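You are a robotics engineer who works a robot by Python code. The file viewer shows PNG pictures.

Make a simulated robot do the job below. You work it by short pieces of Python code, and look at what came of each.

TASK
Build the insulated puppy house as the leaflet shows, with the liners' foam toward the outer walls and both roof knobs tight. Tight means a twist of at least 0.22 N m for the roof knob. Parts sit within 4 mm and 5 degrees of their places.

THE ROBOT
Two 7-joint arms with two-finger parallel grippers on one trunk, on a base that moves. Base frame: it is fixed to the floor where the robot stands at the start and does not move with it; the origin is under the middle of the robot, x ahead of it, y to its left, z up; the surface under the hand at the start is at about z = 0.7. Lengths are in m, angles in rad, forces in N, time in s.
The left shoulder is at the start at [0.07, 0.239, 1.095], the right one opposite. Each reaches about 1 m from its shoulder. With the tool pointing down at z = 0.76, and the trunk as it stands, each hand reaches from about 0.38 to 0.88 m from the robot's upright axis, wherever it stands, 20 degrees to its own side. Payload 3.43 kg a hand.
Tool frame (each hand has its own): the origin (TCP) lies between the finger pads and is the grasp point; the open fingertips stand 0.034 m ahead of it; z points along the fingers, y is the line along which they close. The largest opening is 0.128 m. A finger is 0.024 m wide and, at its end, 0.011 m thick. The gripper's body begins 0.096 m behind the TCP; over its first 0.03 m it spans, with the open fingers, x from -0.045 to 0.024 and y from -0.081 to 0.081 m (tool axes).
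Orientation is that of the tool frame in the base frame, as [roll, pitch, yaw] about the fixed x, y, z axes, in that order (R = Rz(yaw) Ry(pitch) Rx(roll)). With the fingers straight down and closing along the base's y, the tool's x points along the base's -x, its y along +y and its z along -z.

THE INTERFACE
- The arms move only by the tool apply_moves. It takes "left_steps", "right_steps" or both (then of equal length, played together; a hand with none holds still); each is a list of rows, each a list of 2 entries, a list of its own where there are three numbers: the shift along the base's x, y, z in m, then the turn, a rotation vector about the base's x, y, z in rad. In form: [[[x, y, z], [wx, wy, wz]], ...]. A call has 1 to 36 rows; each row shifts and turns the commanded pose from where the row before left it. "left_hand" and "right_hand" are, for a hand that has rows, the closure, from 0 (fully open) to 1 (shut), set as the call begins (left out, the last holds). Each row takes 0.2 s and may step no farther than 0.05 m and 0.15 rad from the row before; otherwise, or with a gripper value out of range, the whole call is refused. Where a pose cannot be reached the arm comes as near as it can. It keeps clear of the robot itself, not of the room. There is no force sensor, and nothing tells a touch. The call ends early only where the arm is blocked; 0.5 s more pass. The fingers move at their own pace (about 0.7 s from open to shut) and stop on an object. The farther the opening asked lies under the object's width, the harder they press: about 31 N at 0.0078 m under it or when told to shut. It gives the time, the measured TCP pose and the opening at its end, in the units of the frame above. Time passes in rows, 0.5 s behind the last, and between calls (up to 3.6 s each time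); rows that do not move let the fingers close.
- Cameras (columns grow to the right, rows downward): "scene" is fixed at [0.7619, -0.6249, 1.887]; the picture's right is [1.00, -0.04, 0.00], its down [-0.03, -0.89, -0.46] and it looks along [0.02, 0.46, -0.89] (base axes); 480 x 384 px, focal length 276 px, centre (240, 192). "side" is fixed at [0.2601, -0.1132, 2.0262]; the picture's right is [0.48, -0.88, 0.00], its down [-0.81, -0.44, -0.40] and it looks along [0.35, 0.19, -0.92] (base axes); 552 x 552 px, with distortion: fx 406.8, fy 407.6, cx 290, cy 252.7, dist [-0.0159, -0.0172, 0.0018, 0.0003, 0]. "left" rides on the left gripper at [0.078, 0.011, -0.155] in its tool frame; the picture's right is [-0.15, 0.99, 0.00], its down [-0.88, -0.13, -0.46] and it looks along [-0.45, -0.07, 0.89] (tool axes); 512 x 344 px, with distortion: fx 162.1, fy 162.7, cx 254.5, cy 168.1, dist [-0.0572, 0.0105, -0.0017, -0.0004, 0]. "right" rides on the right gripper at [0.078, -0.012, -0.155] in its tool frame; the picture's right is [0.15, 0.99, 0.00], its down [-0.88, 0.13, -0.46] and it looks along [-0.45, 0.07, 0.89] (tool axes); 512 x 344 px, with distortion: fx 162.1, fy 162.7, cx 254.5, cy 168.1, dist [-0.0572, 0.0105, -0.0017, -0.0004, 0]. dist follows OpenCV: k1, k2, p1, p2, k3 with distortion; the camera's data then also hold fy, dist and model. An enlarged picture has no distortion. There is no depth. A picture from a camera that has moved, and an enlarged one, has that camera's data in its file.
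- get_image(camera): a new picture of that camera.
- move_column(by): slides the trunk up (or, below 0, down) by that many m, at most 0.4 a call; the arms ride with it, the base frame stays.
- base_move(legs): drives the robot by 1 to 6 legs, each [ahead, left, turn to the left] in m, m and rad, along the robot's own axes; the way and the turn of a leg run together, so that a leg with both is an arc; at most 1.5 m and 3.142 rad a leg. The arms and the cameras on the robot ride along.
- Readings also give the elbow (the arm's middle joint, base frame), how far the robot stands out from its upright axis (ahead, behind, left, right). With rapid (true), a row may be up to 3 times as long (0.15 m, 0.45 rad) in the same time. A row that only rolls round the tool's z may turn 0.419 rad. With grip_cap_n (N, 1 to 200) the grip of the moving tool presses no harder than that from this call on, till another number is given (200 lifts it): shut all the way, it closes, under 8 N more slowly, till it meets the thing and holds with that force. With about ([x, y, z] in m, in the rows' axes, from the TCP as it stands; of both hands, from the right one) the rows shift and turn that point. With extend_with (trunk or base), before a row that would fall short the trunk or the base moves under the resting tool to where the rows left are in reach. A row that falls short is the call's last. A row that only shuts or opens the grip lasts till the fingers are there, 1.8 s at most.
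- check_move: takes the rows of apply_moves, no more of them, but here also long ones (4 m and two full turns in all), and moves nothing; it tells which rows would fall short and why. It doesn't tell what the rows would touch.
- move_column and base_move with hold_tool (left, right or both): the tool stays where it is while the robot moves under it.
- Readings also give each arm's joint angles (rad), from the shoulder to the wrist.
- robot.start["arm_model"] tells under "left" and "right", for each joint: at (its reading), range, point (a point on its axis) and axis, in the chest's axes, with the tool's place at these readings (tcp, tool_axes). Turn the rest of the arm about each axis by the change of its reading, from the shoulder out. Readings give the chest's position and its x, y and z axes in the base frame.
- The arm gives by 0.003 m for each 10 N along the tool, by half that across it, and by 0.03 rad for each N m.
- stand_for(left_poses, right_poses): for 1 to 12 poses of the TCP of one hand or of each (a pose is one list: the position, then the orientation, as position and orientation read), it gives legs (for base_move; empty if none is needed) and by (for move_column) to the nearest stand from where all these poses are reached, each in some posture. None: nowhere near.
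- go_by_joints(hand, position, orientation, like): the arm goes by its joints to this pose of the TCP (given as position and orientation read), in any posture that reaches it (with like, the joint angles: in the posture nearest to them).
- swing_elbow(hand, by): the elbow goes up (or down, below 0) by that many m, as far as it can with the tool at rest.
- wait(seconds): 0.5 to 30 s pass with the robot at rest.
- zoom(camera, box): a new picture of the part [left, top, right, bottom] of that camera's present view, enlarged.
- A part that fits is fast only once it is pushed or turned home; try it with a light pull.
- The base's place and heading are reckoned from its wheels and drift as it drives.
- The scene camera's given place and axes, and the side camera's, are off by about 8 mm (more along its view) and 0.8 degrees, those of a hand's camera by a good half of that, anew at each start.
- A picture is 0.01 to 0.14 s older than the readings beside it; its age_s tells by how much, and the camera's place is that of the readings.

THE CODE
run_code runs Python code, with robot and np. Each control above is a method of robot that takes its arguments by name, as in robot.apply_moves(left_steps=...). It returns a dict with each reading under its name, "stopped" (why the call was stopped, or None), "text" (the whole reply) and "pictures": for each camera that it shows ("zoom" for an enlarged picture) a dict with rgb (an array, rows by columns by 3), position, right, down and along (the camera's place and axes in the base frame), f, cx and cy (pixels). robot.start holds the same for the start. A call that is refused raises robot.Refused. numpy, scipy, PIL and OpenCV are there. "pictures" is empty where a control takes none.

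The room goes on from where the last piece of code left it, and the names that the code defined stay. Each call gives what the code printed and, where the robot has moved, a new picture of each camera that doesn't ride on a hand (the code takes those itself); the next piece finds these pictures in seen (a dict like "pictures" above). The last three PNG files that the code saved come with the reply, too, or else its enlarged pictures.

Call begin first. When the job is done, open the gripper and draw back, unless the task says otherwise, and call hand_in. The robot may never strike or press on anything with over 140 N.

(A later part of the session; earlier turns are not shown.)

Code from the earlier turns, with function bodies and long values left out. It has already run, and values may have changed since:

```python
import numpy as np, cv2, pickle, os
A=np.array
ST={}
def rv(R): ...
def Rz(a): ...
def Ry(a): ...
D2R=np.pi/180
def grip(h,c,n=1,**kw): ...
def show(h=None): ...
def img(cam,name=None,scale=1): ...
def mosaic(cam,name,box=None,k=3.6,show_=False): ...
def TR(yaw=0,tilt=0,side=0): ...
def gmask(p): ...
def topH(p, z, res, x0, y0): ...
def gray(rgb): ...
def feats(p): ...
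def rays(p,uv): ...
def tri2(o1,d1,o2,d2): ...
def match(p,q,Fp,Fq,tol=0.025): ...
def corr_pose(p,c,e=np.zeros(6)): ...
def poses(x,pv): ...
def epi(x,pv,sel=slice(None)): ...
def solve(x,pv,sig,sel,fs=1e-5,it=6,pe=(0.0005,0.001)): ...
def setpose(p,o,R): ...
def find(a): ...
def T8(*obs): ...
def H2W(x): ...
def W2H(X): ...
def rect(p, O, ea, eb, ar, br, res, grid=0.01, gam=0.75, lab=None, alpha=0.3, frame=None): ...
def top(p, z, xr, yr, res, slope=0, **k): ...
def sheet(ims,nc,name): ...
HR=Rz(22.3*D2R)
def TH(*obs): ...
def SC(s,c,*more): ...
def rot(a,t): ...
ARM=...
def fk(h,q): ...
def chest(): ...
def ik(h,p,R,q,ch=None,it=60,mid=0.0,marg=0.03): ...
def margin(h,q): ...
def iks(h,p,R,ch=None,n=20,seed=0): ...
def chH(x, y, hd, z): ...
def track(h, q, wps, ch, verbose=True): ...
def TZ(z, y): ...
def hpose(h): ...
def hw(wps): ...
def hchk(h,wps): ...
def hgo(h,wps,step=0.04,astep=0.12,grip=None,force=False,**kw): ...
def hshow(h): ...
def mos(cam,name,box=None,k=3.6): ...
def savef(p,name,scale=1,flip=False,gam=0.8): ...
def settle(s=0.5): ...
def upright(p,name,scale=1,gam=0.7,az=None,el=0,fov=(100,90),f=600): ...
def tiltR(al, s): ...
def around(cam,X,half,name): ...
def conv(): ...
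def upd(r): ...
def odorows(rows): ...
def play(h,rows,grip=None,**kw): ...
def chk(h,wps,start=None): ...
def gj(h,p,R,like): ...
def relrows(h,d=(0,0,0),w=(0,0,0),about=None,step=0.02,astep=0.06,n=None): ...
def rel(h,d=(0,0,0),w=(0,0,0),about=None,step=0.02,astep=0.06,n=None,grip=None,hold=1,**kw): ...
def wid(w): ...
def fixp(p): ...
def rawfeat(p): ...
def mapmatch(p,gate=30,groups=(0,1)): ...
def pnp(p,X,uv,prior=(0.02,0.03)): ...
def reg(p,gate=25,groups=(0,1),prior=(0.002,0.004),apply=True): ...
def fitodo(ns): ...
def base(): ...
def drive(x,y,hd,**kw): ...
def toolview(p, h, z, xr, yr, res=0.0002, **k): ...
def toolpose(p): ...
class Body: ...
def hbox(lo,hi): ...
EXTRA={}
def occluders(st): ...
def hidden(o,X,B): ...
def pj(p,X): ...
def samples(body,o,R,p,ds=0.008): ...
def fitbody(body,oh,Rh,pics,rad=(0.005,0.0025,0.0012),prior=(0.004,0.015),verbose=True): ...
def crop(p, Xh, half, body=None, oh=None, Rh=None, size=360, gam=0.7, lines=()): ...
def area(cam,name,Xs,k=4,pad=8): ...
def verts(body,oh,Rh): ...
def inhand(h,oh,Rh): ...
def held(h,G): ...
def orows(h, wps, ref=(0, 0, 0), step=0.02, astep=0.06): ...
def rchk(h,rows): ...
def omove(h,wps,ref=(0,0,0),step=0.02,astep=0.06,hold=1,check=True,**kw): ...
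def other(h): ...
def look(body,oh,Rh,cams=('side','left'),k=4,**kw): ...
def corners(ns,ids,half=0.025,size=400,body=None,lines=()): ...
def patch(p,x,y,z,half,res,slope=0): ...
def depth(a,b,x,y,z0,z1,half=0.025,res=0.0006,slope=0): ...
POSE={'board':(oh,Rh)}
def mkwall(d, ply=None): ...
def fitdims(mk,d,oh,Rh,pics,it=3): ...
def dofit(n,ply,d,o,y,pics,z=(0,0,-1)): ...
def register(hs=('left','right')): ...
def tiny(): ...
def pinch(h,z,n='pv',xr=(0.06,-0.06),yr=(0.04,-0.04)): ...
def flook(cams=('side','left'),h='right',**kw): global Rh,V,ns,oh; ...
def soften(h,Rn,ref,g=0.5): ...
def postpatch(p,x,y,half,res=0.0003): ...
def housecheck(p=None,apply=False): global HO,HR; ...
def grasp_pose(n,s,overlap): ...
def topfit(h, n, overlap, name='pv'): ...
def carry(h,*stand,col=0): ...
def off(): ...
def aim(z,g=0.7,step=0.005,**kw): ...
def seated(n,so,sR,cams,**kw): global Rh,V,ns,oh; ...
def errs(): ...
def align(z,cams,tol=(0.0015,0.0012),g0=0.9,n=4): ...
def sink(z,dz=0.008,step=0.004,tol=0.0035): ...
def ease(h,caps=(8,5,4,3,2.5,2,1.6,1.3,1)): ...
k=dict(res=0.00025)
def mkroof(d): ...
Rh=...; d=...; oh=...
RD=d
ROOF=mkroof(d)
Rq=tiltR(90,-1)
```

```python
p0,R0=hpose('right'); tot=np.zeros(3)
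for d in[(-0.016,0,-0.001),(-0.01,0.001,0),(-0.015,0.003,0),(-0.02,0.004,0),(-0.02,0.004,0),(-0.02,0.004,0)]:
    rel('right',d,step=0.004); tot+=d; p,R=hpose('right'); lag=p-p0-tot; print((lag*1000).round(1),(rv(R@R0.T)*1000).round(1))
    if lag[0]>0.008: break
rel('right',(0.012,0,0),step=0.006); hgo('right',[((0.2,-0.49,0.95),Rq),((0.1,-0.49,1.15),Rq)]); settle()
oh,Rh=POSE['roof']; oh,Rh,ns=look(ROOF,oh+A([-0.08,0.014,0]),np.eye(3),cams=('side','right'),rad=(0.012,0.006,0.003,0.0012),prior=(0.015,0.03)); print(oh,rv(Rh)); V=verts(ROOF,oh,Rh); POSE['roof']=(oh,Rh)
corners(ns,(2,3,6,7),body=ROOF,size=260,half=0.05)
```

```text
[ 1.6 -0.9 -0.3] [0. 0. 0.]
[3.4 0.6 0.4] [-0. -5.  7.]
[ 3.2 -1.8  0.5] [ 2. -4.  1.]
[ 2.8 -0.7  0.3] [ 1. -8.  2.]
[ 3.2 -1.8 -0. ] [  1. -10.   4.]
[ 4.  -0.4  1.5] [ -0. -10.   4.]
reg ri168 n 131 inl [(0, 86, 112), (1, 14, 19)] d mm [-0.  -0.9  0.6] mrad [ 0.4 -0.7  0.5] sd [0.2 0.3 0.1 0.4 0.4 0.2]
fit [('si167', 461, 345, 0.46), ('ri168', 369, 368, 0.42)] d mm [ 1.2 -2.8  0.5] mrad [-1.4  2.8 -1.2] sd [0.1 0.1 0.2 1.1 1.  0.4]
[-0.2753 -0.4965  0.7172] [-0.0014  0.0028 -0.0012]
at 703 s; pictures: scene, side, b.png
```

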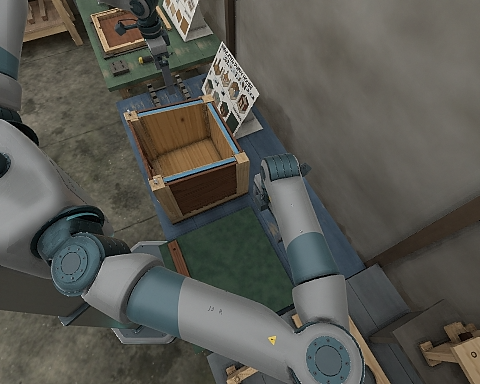

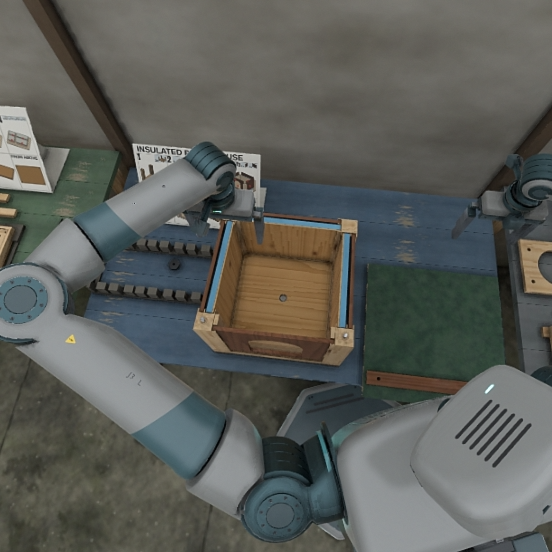

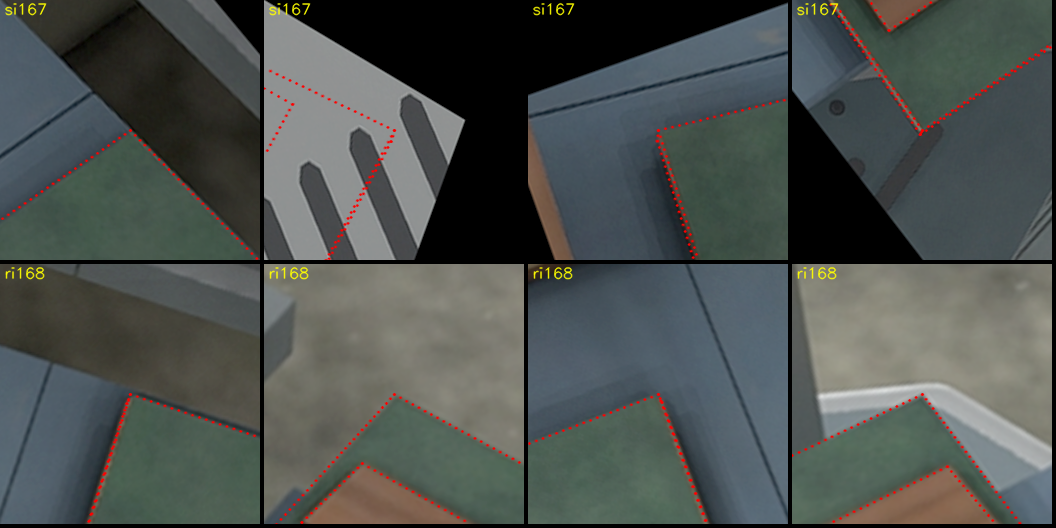

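```python
yc=-0.4965
def RH(h,pitch): a=pitch*D2R; return TZ((np.cos(a),0,-np.sin(a)),(np.sin(a),0,np.cos(a)) if h=='left' else (-np.sin(a),0,-np.cos(a)))
for stand in[(-1.0,yc,0,1.15),(-0.92,yc,0,1.2)]:
    ch=chH(*stand); print(stand)
    for h,s in(('left',1),('right',-1)):
        P0=A([-0.2733,yc+0.11*s,0.7217])
        for q,P in iks(h,H2W(P0),HR@RH(h,0),ch,n=25)[:5]:
            w,qe=track(h,q,[(P0,RH(h,0)),(P0+[-0.08,0,0],RH(h,0)),(P0+[-0.08,0,0.15],RH(h,0)),(P0+[0,0,0.15],RH(h,15))],ch,False); print(h,q.round(2),W2H(P[3]).round(2),round(w,2),qe.round(2))
hshow('left'); hshow('right')
```

```text
(-1.0, -0.4965, 0, 1.15)
left [ 0.77  0.42 -1.56  1.47 -0.87 -1.21  0.39] [-0.65 -0.11  0.86] 0.46 [ 0.8   0.49 -1.17  1.92 -0.3  -1.3  -0.28]
left [ 0.12 -0.27  0.01  1.47  2.18  0.03  2.27] [-0.85 -0.37  0.75] 0.09 [ 0.36  0.07 -0.45  1.92  2.77  1.04  2.09]
left [ 0.12 -0.28  0.03  1.47 -0.46 -0.02 -1.39] [-0.85 -0.38  0.75] 0.12 [ 0.32 -0.02 -0.35  1.92 -0.36 -0.99 -1.18]
left [ 0.12 -0.29  0.04  1.47  0.15 -0.02 -2.01] [-0.85 -0.38  0.75] 0.08 [ 0.27 -0.18 -0.19  1.92 -0.33 -0.92 -1.42]
left [ 0.12 -0.33  0.08  1.47 -1.98  0.05  0.08] [-0.85 -0.39  0.75] -0.07 [ 0.23 -0.37  0.19  1.89 -2.83  0.75  0.93]
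right [ 0.77  0.42 -1.56  1.47 -0.87 -1.21  0.39] [-0.65 -0.88  0.86] 0.46 [ 0.8   0.49 -1.17  1.92 -0.3  -1.3  -0.28]
right [ 0.12 -0.27  0.01  1.47  2.18  0.03  2.27] [-0.85 -0.62  0.74] 0.09 [ 0.36  0.08 -0.45  1.92  2.77  1.04  2.09]
right [ 0.12 -0.28  0.03  1.47 -0.46 -0.02 -1.39] [-0.85 -0.62  0.75] 0.12 [ 0.32 -0.02 -0.35  1.92 -0.36 -0.99 -1.18]
right [ 0.12 -0.29  0.04  1.47  0.14 -0.02 -2.01] [-0.85 -0.61  0.75] 0.08 [ 0.27 -0.18 -0.19  1.92 -0.33 -0.92 -1.42]
right [ 0.12 -0.33  0.09  1.47 -1.99  0.05  0.08] [-0.85 -0.6   0.75] -0.07 [ 0.23 -0.37  0.19  1.89 -2.83  0.75  0.93]
(-0.92, -0.4965, 0, 1.2)
left [ 0.58  0.44 -1.52  1.52 -1.04 -1.26  0.39] [-0.63 -0.1   0.87] 0.4 [ 0.55  0.49 -1.11  2.05 -0.49 -1.32 -0.33]
left [-0.    0.02 -0.38  1.52 -1.69 -0.39  0.14] [-0.82 -0.26  0.77] 0.4 [ 0.18  0.17 -0.55  2.05 -0.5  -1.03 -0.89]
left [-0.06 -0.23 -0.05  1.52  0.39  0.11 -2.19] [-0.84 -0.36  0.78] 0.06 [ 0.03 -0.24 -0.18  2.05 -0.33 -0.8  -1.51]
left [-0.06 -0.28  0.01  1.52 -0.26  0.11 -1.6 ] [-0.84 -0.38  0.79] 0.12 [ 0.05 -0.14 -0.26  2.05 -0.39 -0.85 -1.36]
left [-0.06 -0.35  0.1   1.52  2.24 -0.16  2.12] [-0.84 -0.4   0.8 ] 0.04 [ 0.13  0.09 -0.47  2.05  2.66  0.98  2.13]
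right [ 0.58  0.44 -1.52  1.52 -1.04 -1.26  0.39] [-0.63 -0.89  0.87] 0.4 [ 0.55  0.5  -1.11  2.05 -0.49 -1.32 -0.33]
right [-0.    0.02 -0.39  1.52 -1.68 -0.39  0.14] [-0.82 -0.73  0.77] 0.4 [ 0.18  0.17 -0.56  2.05 -0.5  -1.03 -0.89]
right [-0.06 -0.23 -0.05  1.52  0.38  0.11 -2.19] [-0.84 -0.63  0.78] 0.06 [ 0.03 -0.24 -0.17  2.05 -0.33 -0.8  -1.51]
right [-0.06 -0.28  0.01  1.52 -0.26  0.1  -1.6 ] [-0.84 -0.62  0.79] 0.12 [ 0.05 -0.14 -0.26  2.05 -0.39 -0.85 -1.36]
right [-0.06 -0.35  0.1   1.52  2.24 -0.15  2.12] [-0.84 -0.59  0.8 ] 0.04 [ 0.14  0.09 -0.47  2.05  2.66  0.98  2.13]
left H [0.0033 0.1176 1.2169] z [ 0.      0.0026 -1.    ] y [0.0034 1.     0.0026] w 0.128 q [ 2.09  0.74 -2.04  1.88  1.9  -1.38  0.67] elb [-0.28  0.3   1.51]
right H [ 0.1018 -0.4923  1.1505] z [-0.004  -0.0006 -1.    ] y [ 0.003  -1.      0.0006] w 0.1281 q [ 1.85  1.22 -1.81  2.22 -1.48  1.53  1.34] elb [-0.009 -0.815  1.397]
at 703 s; pictures: none, as the robot has not moved
```

```python
import inspect
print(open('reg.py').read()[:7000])
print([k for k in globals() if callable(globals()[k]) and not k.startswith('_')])
print(RD, POSE['roof'])
for h in('left','right'): hshow(h)
print(base(), ST.keys())
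p=mos('side','sv'); savef('sv','a',0.5,False)
p=mos('scene','sc'); savef('sc','b',0.6,False)
```

```text
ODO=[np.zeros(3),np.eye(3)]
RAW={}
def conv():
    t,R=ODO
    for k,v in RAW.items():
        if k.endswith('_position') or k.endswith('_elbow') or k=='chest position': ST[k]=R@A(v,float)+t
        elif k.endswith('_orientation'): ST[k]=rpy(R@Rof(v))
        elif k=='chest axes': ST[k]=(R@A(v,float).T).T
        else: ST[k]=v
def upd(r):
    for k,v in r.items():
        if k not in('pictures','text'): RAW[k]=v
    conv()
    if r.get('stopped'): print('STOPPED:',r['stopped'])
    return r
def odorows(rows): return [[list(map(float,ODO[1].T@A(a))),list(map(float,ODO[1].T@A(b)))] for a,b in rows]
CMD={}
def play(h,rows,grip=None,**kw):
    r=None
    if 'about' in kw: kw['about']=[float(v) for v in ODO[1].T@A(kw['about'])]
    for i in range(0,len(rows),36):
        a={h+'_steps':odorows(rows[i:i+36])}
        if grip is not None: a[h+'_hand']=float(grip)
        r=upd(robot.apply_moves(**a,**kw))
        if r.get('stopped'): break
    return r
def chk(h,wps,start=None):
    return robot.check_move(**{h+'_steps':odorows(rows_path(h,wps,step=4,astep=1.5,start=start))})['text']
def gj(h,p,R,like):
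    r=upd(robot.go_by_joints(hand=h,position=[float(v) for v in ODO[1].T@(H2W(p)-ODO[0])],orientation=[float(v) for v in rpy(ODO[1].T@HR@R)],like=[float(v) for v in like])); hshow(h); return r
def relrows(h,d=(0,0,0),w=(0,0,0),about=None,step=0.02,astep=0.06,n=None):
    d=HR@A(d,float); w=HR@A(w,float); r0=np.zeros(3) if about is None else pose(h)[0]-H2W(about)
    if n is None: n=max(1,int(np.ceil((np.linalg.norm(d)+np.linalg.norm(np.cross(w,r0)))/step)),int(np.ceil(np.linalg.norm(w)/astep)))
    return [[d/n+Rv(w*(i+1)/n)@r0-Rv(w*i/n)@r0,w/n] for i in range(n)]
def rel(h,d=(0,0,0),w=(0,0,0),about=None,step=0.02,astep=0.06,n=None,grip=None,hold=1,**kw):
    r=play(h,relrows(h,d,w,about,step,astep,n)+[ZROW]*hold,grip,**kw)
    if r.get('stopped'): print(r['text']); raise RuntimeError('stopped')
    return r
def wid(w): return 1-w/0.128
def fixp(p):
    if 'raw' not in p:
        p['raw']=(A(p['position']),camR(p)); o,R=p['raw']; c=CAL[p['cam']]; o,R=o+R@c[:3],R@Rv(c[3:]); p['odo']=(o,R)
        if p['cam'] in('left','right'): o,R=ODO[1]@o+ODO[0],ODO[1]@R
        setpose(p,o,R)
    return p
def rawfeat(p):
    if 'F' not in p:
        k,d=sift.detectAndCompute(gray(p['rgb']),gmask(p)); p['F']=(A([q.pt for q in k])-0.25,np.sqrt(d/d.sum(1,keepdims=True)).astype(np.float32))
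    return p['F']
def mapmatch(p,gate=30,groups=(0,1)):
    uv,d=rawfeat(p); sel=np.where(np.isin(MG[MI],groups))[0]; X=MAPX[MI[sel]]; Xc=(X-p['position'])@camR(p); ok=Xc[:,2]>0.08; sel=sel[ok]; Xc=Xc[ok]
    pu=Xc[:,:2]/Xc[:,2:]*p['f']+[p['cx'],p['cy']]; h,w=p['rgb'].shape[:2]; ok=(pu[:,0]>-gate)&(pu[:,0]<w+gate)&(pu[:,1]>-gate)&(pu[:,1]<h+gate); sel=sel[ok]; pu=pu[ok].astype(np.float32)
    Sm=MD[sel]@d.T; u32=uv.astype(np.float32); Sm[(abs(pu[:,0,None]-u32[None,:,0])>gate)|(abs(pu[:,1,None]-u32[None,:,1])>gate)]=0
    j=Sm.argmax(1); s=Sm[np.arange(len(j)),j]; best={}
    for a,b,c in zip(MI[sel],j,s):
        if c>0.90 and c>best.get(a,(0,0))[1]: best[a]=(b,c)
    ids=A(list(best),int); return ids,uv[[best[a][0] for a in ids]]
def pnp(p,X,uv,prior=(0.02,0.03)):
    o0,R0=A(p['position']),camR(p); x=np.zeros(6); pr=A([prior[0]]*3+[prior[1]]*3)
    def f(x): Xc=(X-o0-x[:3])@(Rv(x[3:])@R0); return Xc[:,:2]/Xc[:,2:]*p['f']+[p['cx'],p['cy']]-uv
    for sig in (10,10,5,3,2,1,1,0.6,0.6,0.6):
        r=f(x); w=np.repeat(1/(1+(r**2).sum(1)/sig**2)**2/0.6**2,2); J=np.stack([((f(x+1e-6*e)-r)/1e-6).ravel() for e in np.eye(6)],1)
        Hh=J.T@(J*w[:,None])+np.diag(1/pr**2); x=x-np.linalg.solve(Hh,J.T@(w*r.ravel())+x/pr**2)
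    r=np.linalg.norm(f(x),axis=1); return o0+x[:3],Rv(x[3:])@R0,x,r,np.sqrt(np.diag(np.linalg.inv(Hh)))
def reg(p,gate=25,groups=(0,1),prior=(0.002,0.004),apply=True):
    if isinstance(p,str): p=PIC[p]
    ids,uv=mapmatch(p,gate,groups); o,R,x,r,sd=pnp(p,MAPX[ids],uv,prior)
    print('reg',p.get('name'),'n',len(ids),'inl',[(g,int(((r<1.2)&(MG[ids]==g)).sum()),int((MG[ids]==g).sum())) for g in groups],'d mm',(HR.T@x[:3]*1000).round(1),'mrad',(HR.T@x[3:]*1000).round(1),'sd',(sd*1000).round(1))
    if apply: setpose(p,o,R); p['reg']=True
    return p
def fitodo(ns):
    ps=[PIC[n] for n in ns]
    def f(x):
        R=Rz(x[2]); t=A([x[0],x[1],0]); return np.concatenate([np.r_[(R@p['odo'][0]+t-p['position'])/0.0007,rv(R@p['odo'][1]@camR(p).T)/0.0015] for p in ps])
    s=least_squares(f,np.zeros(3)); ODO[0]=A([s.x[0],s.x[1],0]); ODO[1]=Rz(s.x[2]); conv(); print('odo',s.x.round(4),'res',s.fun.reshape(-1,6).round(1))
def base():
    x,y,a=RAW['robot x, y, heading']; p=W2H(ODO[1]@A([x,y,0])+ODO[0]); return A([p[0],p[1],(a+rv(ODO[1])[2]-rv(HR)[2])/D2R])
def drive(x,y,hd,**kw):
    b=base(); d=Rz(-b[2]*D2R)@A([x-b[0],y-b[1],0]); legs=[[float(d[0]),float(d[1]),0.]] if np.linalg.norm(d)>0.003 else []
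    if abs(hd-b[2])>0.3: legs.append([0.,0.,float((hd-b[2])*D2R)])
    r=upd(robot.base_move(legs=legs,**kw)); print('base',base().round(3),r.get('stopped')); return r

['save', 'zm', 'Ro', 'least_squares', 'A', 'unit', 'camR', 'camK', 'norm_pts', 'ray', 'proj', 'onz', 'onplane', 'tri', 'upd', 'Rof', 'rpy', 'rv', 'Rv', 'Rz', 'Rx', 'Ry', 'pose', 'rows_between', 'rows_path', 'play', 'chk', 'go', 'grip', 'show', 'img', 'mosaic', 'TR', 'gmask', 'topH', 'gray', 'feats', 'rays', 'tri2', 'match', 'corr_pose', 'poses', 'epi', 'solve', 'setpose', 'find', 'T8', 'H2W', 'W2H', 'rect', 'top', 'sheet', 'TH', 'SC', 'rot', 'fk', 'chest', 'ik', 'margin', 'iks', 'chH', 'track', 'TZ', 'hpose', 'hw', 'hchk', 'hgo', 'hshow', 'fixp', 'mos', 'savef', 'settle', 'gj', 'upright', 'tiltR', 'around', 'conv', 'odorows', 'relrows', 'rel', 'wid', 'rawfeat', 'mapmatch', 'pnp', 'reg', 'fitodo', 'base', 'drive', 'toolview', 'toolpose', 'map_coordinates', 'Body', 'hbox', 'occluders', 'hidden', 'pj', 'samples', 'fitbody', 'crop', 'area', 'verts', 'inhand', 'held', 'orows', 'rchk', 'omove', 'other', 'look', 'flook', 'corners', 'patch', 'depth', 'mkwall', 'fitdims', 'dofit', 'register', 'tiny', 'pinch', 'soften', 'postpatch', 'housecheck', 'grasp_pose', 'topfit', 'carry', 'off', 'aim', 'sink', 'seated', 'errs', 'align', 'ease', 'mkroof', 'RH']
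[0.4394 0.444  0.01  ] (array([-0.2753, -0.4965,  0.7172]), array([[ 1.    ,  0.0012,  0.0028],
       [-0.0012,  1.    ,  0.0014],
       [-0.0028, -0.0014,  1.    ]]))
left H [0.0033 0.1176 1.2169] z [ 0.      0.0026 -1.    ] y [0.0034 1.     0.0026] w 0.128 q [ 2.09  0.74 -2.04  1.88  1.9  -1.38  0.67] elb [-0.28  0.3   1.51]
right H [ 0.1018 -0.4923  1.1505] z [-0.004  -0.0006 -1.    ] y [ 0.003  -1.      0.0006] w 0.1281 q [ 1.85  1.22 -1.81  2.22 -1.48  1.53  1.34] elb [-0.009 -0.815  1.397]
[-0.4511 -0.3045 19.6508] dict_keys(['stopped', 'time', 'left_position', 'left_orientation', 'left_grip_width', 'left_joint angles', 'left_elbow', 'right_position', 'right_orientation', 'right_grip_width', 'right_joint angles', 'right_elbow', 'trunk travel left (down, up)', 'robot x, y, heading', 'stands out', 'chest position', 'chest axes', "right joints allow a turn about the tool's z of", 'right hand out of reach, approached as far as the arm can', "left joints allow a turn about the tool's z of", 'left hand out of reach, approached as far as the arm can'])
at 703 s; pictures: a.png, b.png
```

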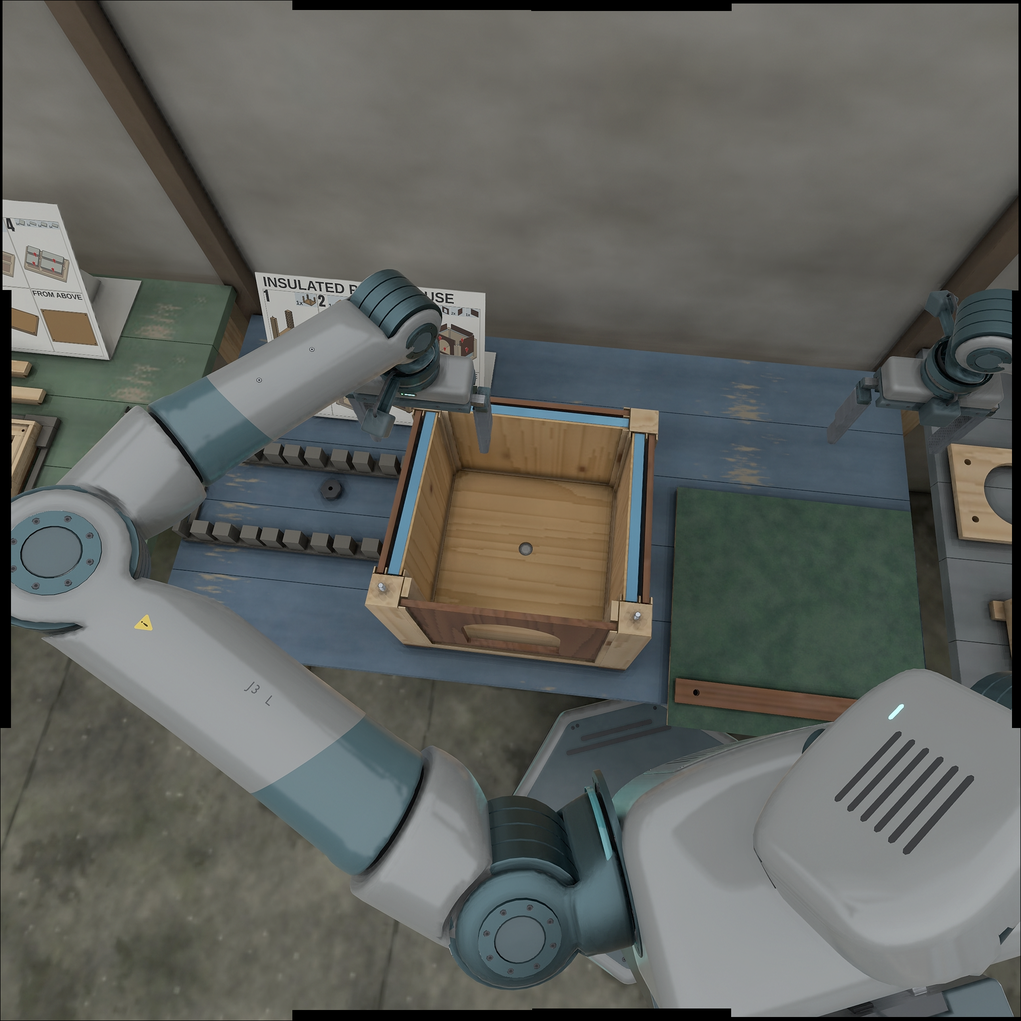

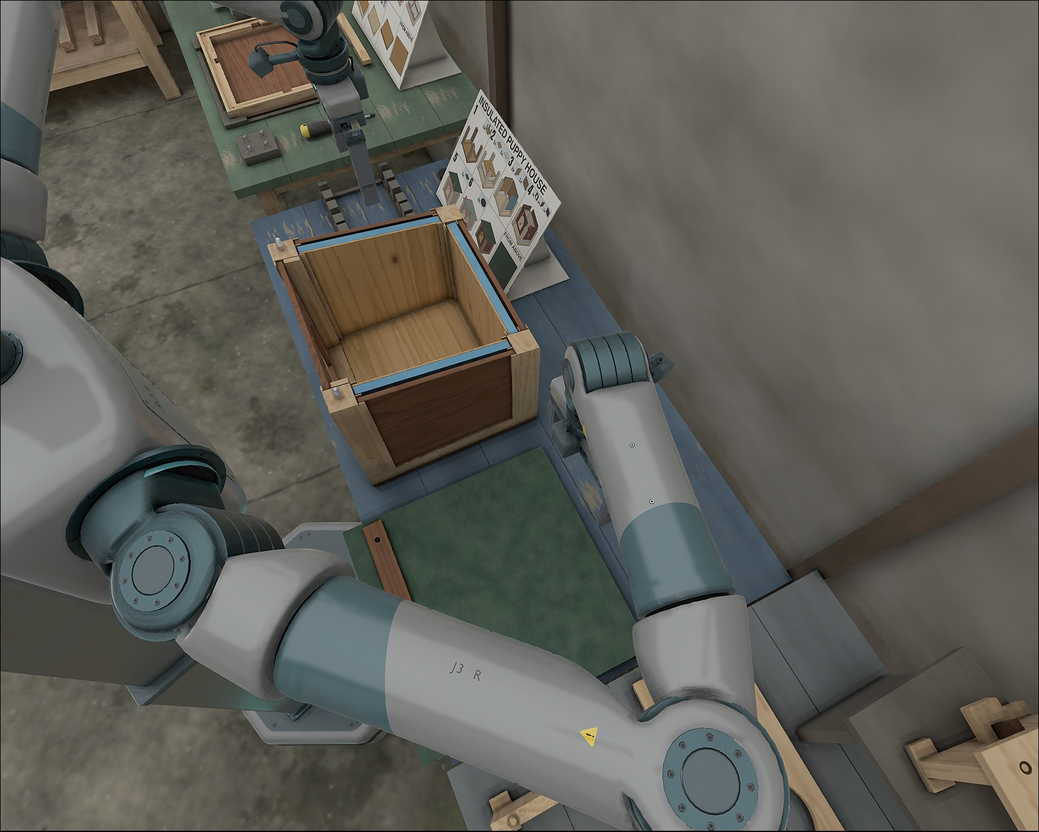

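```python
print(ST['stands out'], W2H([0,0,0]))
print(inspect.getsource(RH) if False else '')
for h in ('left','right'): print(h,RH(h,0).round(3),RH(h,8).round(3))
p=mos('right','rb'); savef('rb','a',0.6,True)
im=top('sv',0.0,(-1.6,0.0),(-1.4,0.8),0.003,grid=0.2); im2=top('sc',0.0,(-1.6,0.0),(-1.4,0.8),0.003,grid=0.2); im3=top('rb',0.0,(-1.6,0.0),(-1.4,0.8),0.003,grid=0.2)
sheet([im,im2,im3],2,'b')
```

```text
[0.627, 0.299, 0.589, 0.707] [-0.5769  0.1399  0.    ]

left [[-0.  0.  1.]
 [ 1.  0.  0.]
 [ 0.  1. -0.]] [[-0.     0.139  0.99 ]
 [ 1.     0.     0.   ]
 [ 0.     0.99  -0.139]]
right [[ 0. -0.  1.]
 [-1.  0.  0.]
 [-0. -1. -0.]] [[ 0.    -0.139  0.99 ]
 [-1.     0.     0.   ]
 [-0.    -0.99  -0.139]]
at 703 s; pictures: a.png, b.png
```

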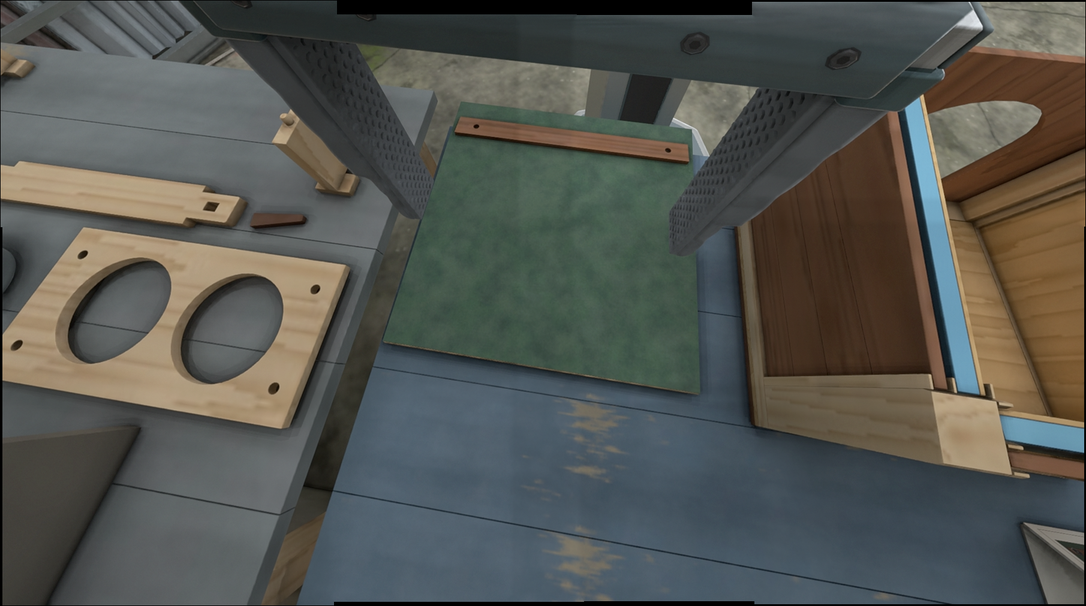

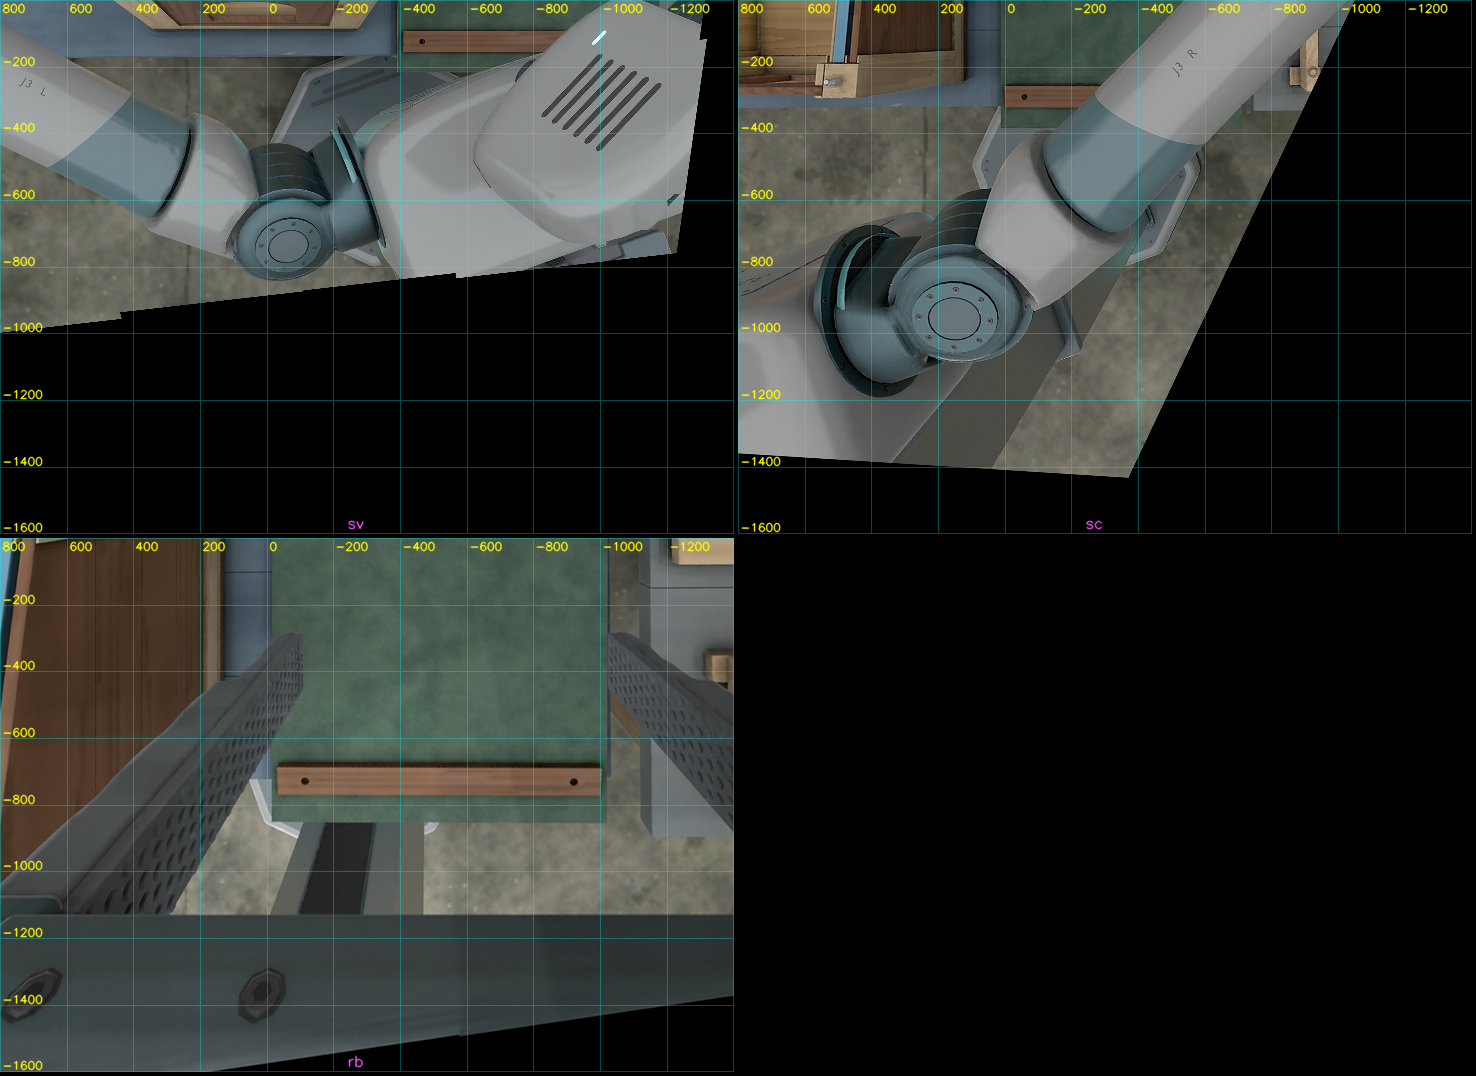

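```python
p0,R0=hpose('right')
for wp in [((0.03,-0.52,1.18),Ry(0.6)@tiltR(90,-1)),((0.03,-0.52,1.18),Rz(0.5)@Ry(0.6)@tiltR(90,-1)),((0.0,-0.6,1.18),Rz(-1.0)@tiltR(90,-1)),((0.0,-0.6,1.18),Rz(1.0)@tiltR(90,-1))]:
    print(hchk('right',[wp]))
```

```text
every row is in reach
every row is in reach
every row is in reach
every row is in reach
at 703 s; pictures: scene, side
```

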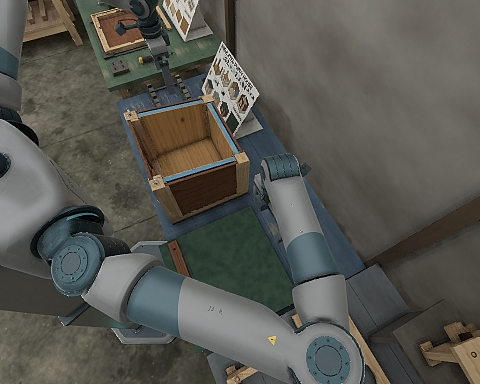

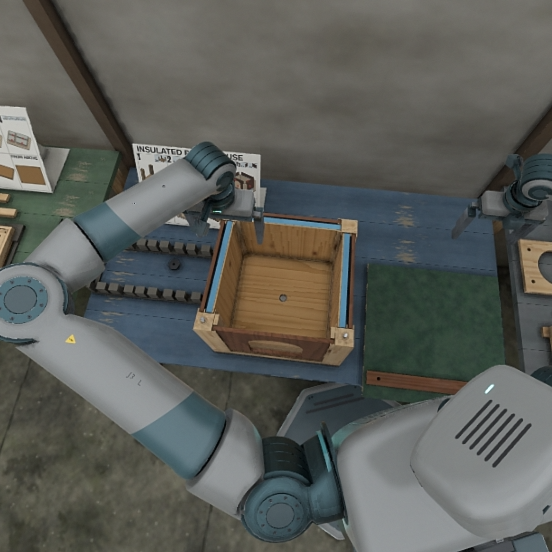

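```python
hgo('right',[((0.0,-0.6,1.18),Ry(0.65)@tiltR(90,-1))]); settle()
p=mos('right','rb'); savef('rb','a',0.7,True)
im3=top('rb',0.0,(-2.4,-0.4),(-2.0,0.8),0.003,grid=0.2)
sheet([im3],1,'b')
```

```text
at 705 s; pictures: scene, side, a.png, b.png
```

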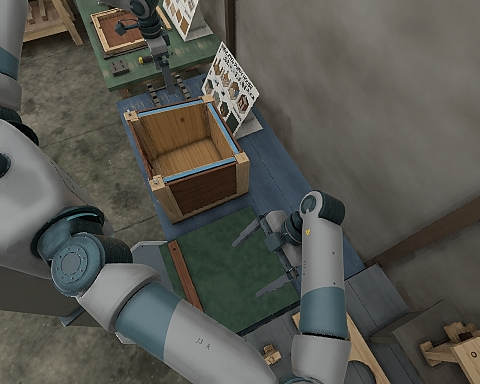

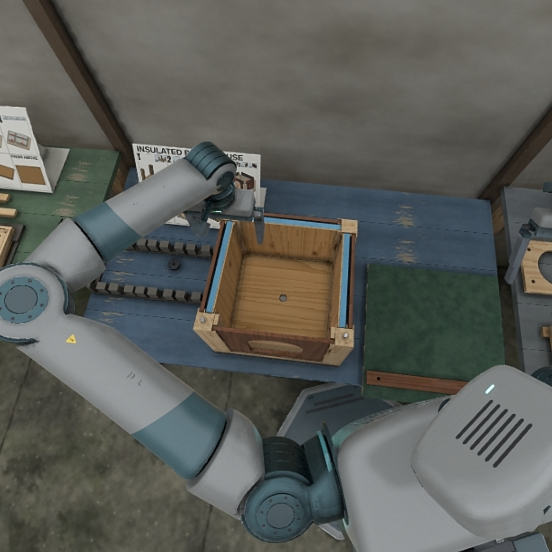

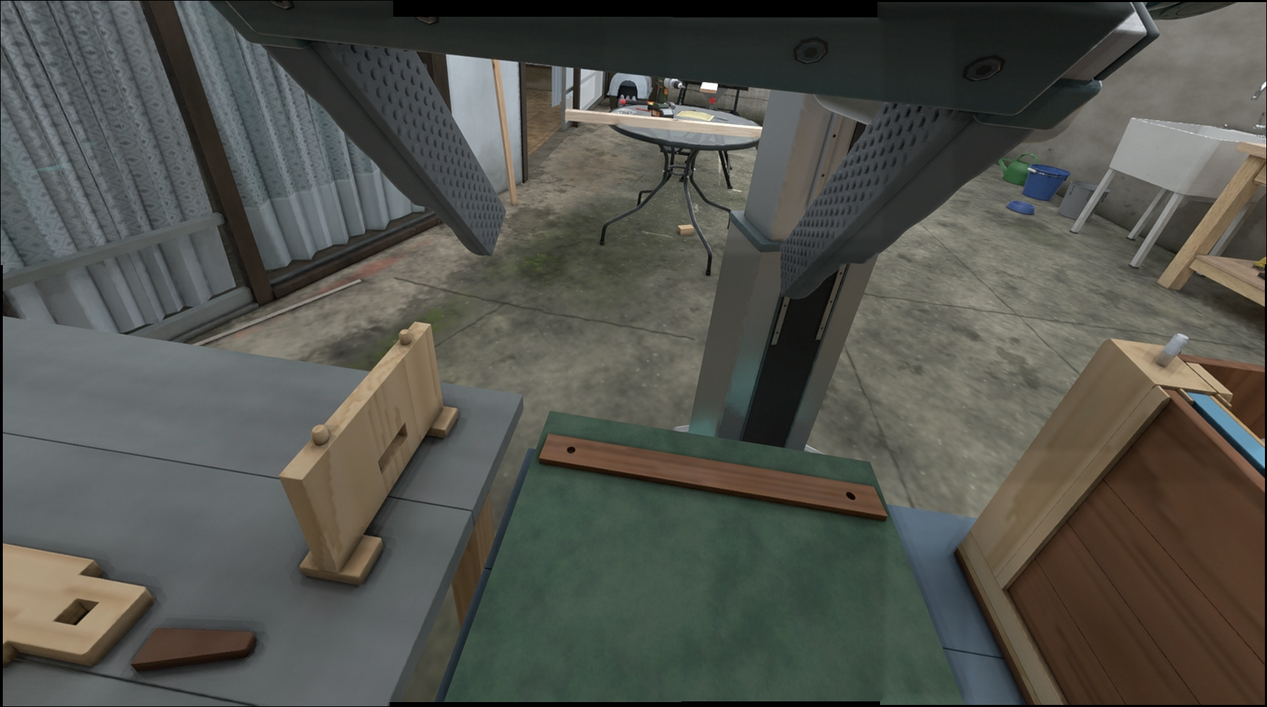

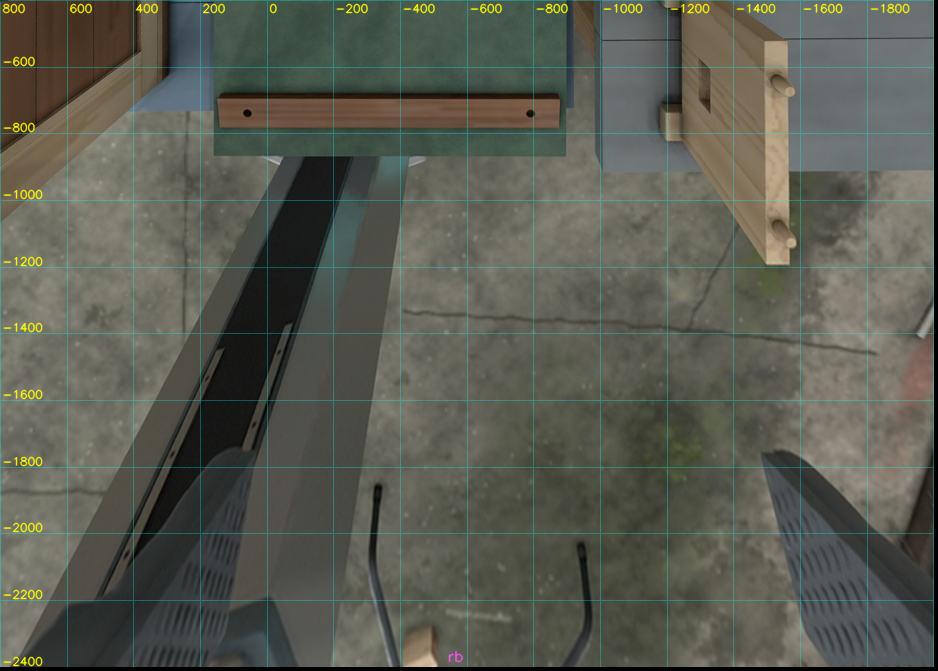

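```python
hgo('right',[((0.08,-0.50,1.20),tiltR(90,-1))])
drive(-1.0,-0.4965,0); settle()
ok=register(('left',))
for h in('left','right'): hshow(h)
savef(ok[0],'a',0.6,False)
print(ST['stands out'],ST['trunk travel left (down, up)'],W2H(ST['chest position']))
```

```text
base [-1.002 -0.503  0.17 ] None
reg le169 n 571 inl [(0, 448, 501), (1, 3, 70)] d mm [-2.7  0.5  0. ] mrad [-0.2  0.3  6.2] sd [0.3 0.2 0.1 0.1 0.2 0.1]
reg le169 n 494 inl [(0, 448, 487), (1, 3, 7)] d mm [-0. -0. -0.] mrad [-0. -0. -0.] sd [0.3 0.2 0.1 0.1 0.2 0.1]
odo [-0.0005 -0.0047 -0.0086] res [[ 0.  -0.  -0.1  0.2 -0.1  0. ]]
base [-1.003 -0.506  0.64 ]
left H [-0.4325 -0.2541  1.2167] z [ 0.0018  0.0021 -1.    ] y [0.3347 0.9423 0.0026] w 0.128 q [ 2.09  0.74 -2.04  1.88  1.9  -1.37  0.67] elb [-0.64   0.011  1.511]
right H [-0.5675 -0.8612  1.2005] z [ 0.005   0.0021 -1.    ] y [-0.3333 -0.9428 -0.0036] w 0.1281 q [ 1.92  1.25 -1.72  2.28 -1.38  1.63  1.38] elb [-0.77  -1.132  1.411]
[0.627, 0.299, 0.589, 0.711] [-0.839, 0.101] [-1.     -0.5006  1.3574]
at 712 s; pictures: scene, side, a.png
```

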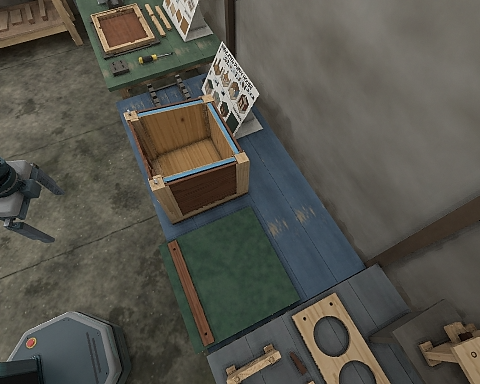

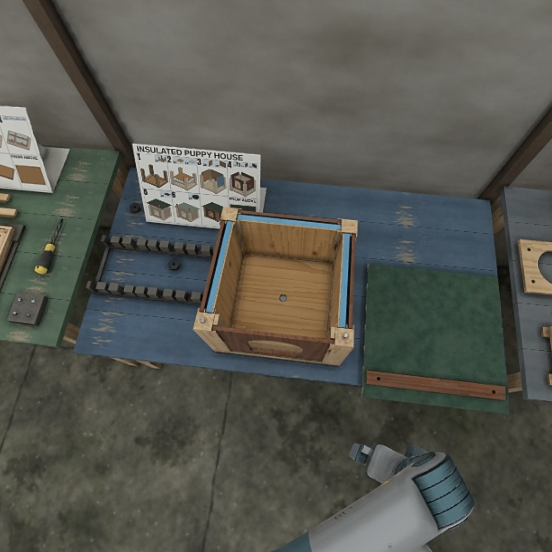

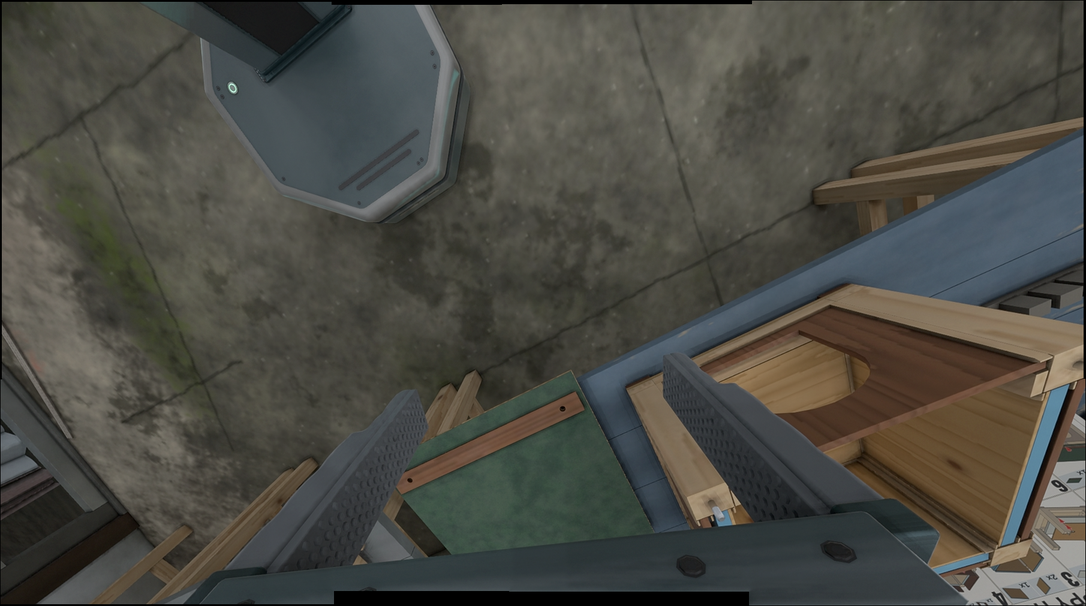

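```python
yc=-0.4965
def jpath(h,q1,n=8):
    q0=A(ST[h+'_joint angles']); co,cR=chest()
    for s in np.linspace(0,1,n+1):
        t,R,P,W=fk(h,q0+(q1-q0)*s); print('  tcp',W2H(co+cR@t).round(2),'z',(HR.T@cR@R[:,2]).round(2),'wr',W2H(co+cR@P[5]).round(2),'elb',W2H(co+cR@P[3]).round(2))
QL={}
for h,s in(('left',1),('right',-1)):
    q,e,P=ik(h,H2W([-0.42,yc+s*0.2,1.0]),HR@RH(h,0),[0.77,0.42,-1.56,1.47,-0.87,-1.21,0.39],mid=0.2); print(h,q.round(2),e,margin(h,q).min()); QL[h]=q
    jpath(h,q)
    for q,P in iks(h,H2W([-0.2733,yc+s*0.11,0.7217]),HR@RH(h,0),chH(-1.0,yc,0,1.15),n=30): print('   ik',q.round(2),margin(h,q).min().round(2),W2H(P[3]).round(2))
print(ARM['left']['lim'],ARM['right']['lim'])
S1=area('side','S1',[(sx*0.3,y,z) for sx in(1,-1) for y in (-0.75,0.65) for z in(0.7,1.06)],k=4); savef('S1','a',0.8)
C1=area('scene','C1',[(sx*0.3,y,z) for sx in(1,-1) for y in (-0.75,0.65) for z in(0.7,1.06)],k=5)
housecheck(S1)
```

```text
left [ 0.58  0.77 -1.46  2.06 -0.95 -1.33  0.18] 2.413287310060581e-11 0.45211403370821923
  tcp [-0.44 -0.25  1.22] z [ 0.  0. -1.] wr [-0.44 -0.26  1.46] elb [-0.64  0.01  1.51]
  tcp [-0.4  -0.24  1.15] z [ 0.17  0.11 -0.98] wr [-0.44 -0.27  1.38] elb [-0.62  0.01  1.46]
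  tcp [-0.36 -0.23  1.1 ] z [ 0.34  0.17 -0.92] wr [-0.44 -0.27  1.31] elb [-0.61  0.01  1.4 ]
  tcp [-0.34 -0.24  1.05] z [ 0.52  0.19 -0.83] wr [-0.46 -0.28  1.25] elb [-0.61  0.01  1.33]
  tcp [-0.33 -0.25  1.02] z [ 0.68  0.17 -0.71] wr [-0.49 -0.29  1.19] elb [-0.62  0.01  1.27]
  tcp [-0.33 -0.26  1.  ] z [ 0.81  0.13 -0.57] wr [-0.52 -0.29  1.13] elb [-0.64  0.01  1.22]
  tcp [-0.34 -0.28  0.99] z [ 0.92  0.08 -0.39] wr [-0.56 -0.29  1.08] elb [-0.67  0.01  1.17]
  tcp [-0.37 -0.29  0.99] z [ 0.98  0.04 -0.2 ] wr [-0.61 -0.3   1.04] elb [-0.71  0.01  1.12]
  tcp [-0.42 -0.3   1.  ] z [ 1. -0. -0.] wr [-0.66 -0.3   1.  ] elb [-0.76  0.02  1.08]
   ik [ 0.77  0.42 -1.56  1.47 -0.87 -1.21  0.39] 0.8 [-0.65 -0.11  0.86]
   ik [ 0.12 -0.27  0.01  1.47  2.18  0.03  2.27] 0.13 [-0.85 -0.37  0.75]
   ik [ 0.12 -0.28  0.03  1.47 -0.46 -0.02 -1.39] 0.12 [-0.85 -0.38  0.75]
   ik [ 0.12 -0.29  0.04  1.47  0.15 -0.02 -2.01] 0.11 [-0.85 -0.38  0.75]
   ik [ 0.12 -0.33  0.08  1.47 -1.98  0.05  0.08] 0.08 [-0.85 -0.39  0.75]
right [ 0.57  0.77 -1.45  2.07 -0.95 -1.35  0.17] 2.4061754125239365e-11 0.4432375019249726
  tcp [-0.57 -0.86  1.2 ] z [ 0.01  0.   -1.  ] wr [-0.57 -0.86  1.44] elb [-0.77 -1.14  1.41]
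  tcp [-0.55 -0.76  1.17] z [ 0.01  0.34 -0.94] wr [-0.55 -0.84  1.39] elb [-0.74 -1.12  1.39]
  tcp [-0.53 -0.67  1.15] z [ 0.03  0.64 -0.77] wr [-0.54 -0.83  1.33] elb [-0.72 -1.11  1.36]
  tcp [-0.51 -0.6   1.16] z [ 0.11  0.85 -0.51] wr [-0.53 -0.81  1.28] elb [-0.7  -1.1   1.32]
  tcp [-0.48 -0.56  1.16] z [ 0.26  0.93 -0.24] wr [-0.54 -0.78  1.22] elb [-0.69 -1.08  1.27]
  tcp [-0.44 -0.56  1.15] z [ 0.49  0.87 -0.01] wr [-0.55 -0.76  1.16] elb [-0.69 -1.07  1.23]
  tcp [-0.41 -0.58  1.13] z [0.73 0.67 0.11] wr [-0.58 -0.74  1.1 ] elb [-0.7  -1.05  1.18]
  tcp [-0.39 -0.63  1.07] z [0.92 0.37 0.1 ] wr [-0.61 -0.72  1.05] elb [-0.72 -1.03  1.13]
  tcp [-0.42 -0.7   1.  ] z [ 1. -0. -0.] wr [-0.66 -0.7   1.  ] elb [-0.75 -1.01  1.08]
   ik [ 0.77  0.42 -1.56  1.47 -0.87 -1.21  0.39] 0.8 [-0.65 -0.88  0.86]
   ik [ 0.12 -0.27  0.01  1.47  2.18  0.03  2.27] 0.13 [-0.85 -0.62  0.74]
   ik [ 0.12 -0.28  0.03  1.47 -0.46 -0.02 -1.39] 0.12 [-0.85 -0.62  0.75]
   ik [ 0.12 -0.29  0.04  1.47  0.14 -0.02 -2.01] 0.11 [-0.85 -0.61  0.75]
   ik [ 0.12 -0.33  0.09  1.47 -1.99  0.05  0.08] 0.08 [-0.85 -0.6   0.75]
[[-1.1519  2.9671]
 [-0.4014  2.5656]
 [-2.5656  2.5656]
 [ 0.0349  2.5133]
 [-2.8623  2.8623]
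 [-2.0071  2.0071]
 [-3.002   3.002 ]] [[-1.1519  2.9671]
 [-0.4014  2.5656]
 [-2.5656  2.5656]
 [ 0.0349  2.5133]
 [-2.8623  2.8623]
 [-2.0071  2.0071]
 [-3.002   3.002 ]]
posts dx,dy mm,ncc [[-0.01, -0.01, 0.92], [0.01, 0.02, 0.91], [-0.03, 0.03, 0.93], [0.03, 0.04, 0.87]]
at 712 s; pictures: a.png
```

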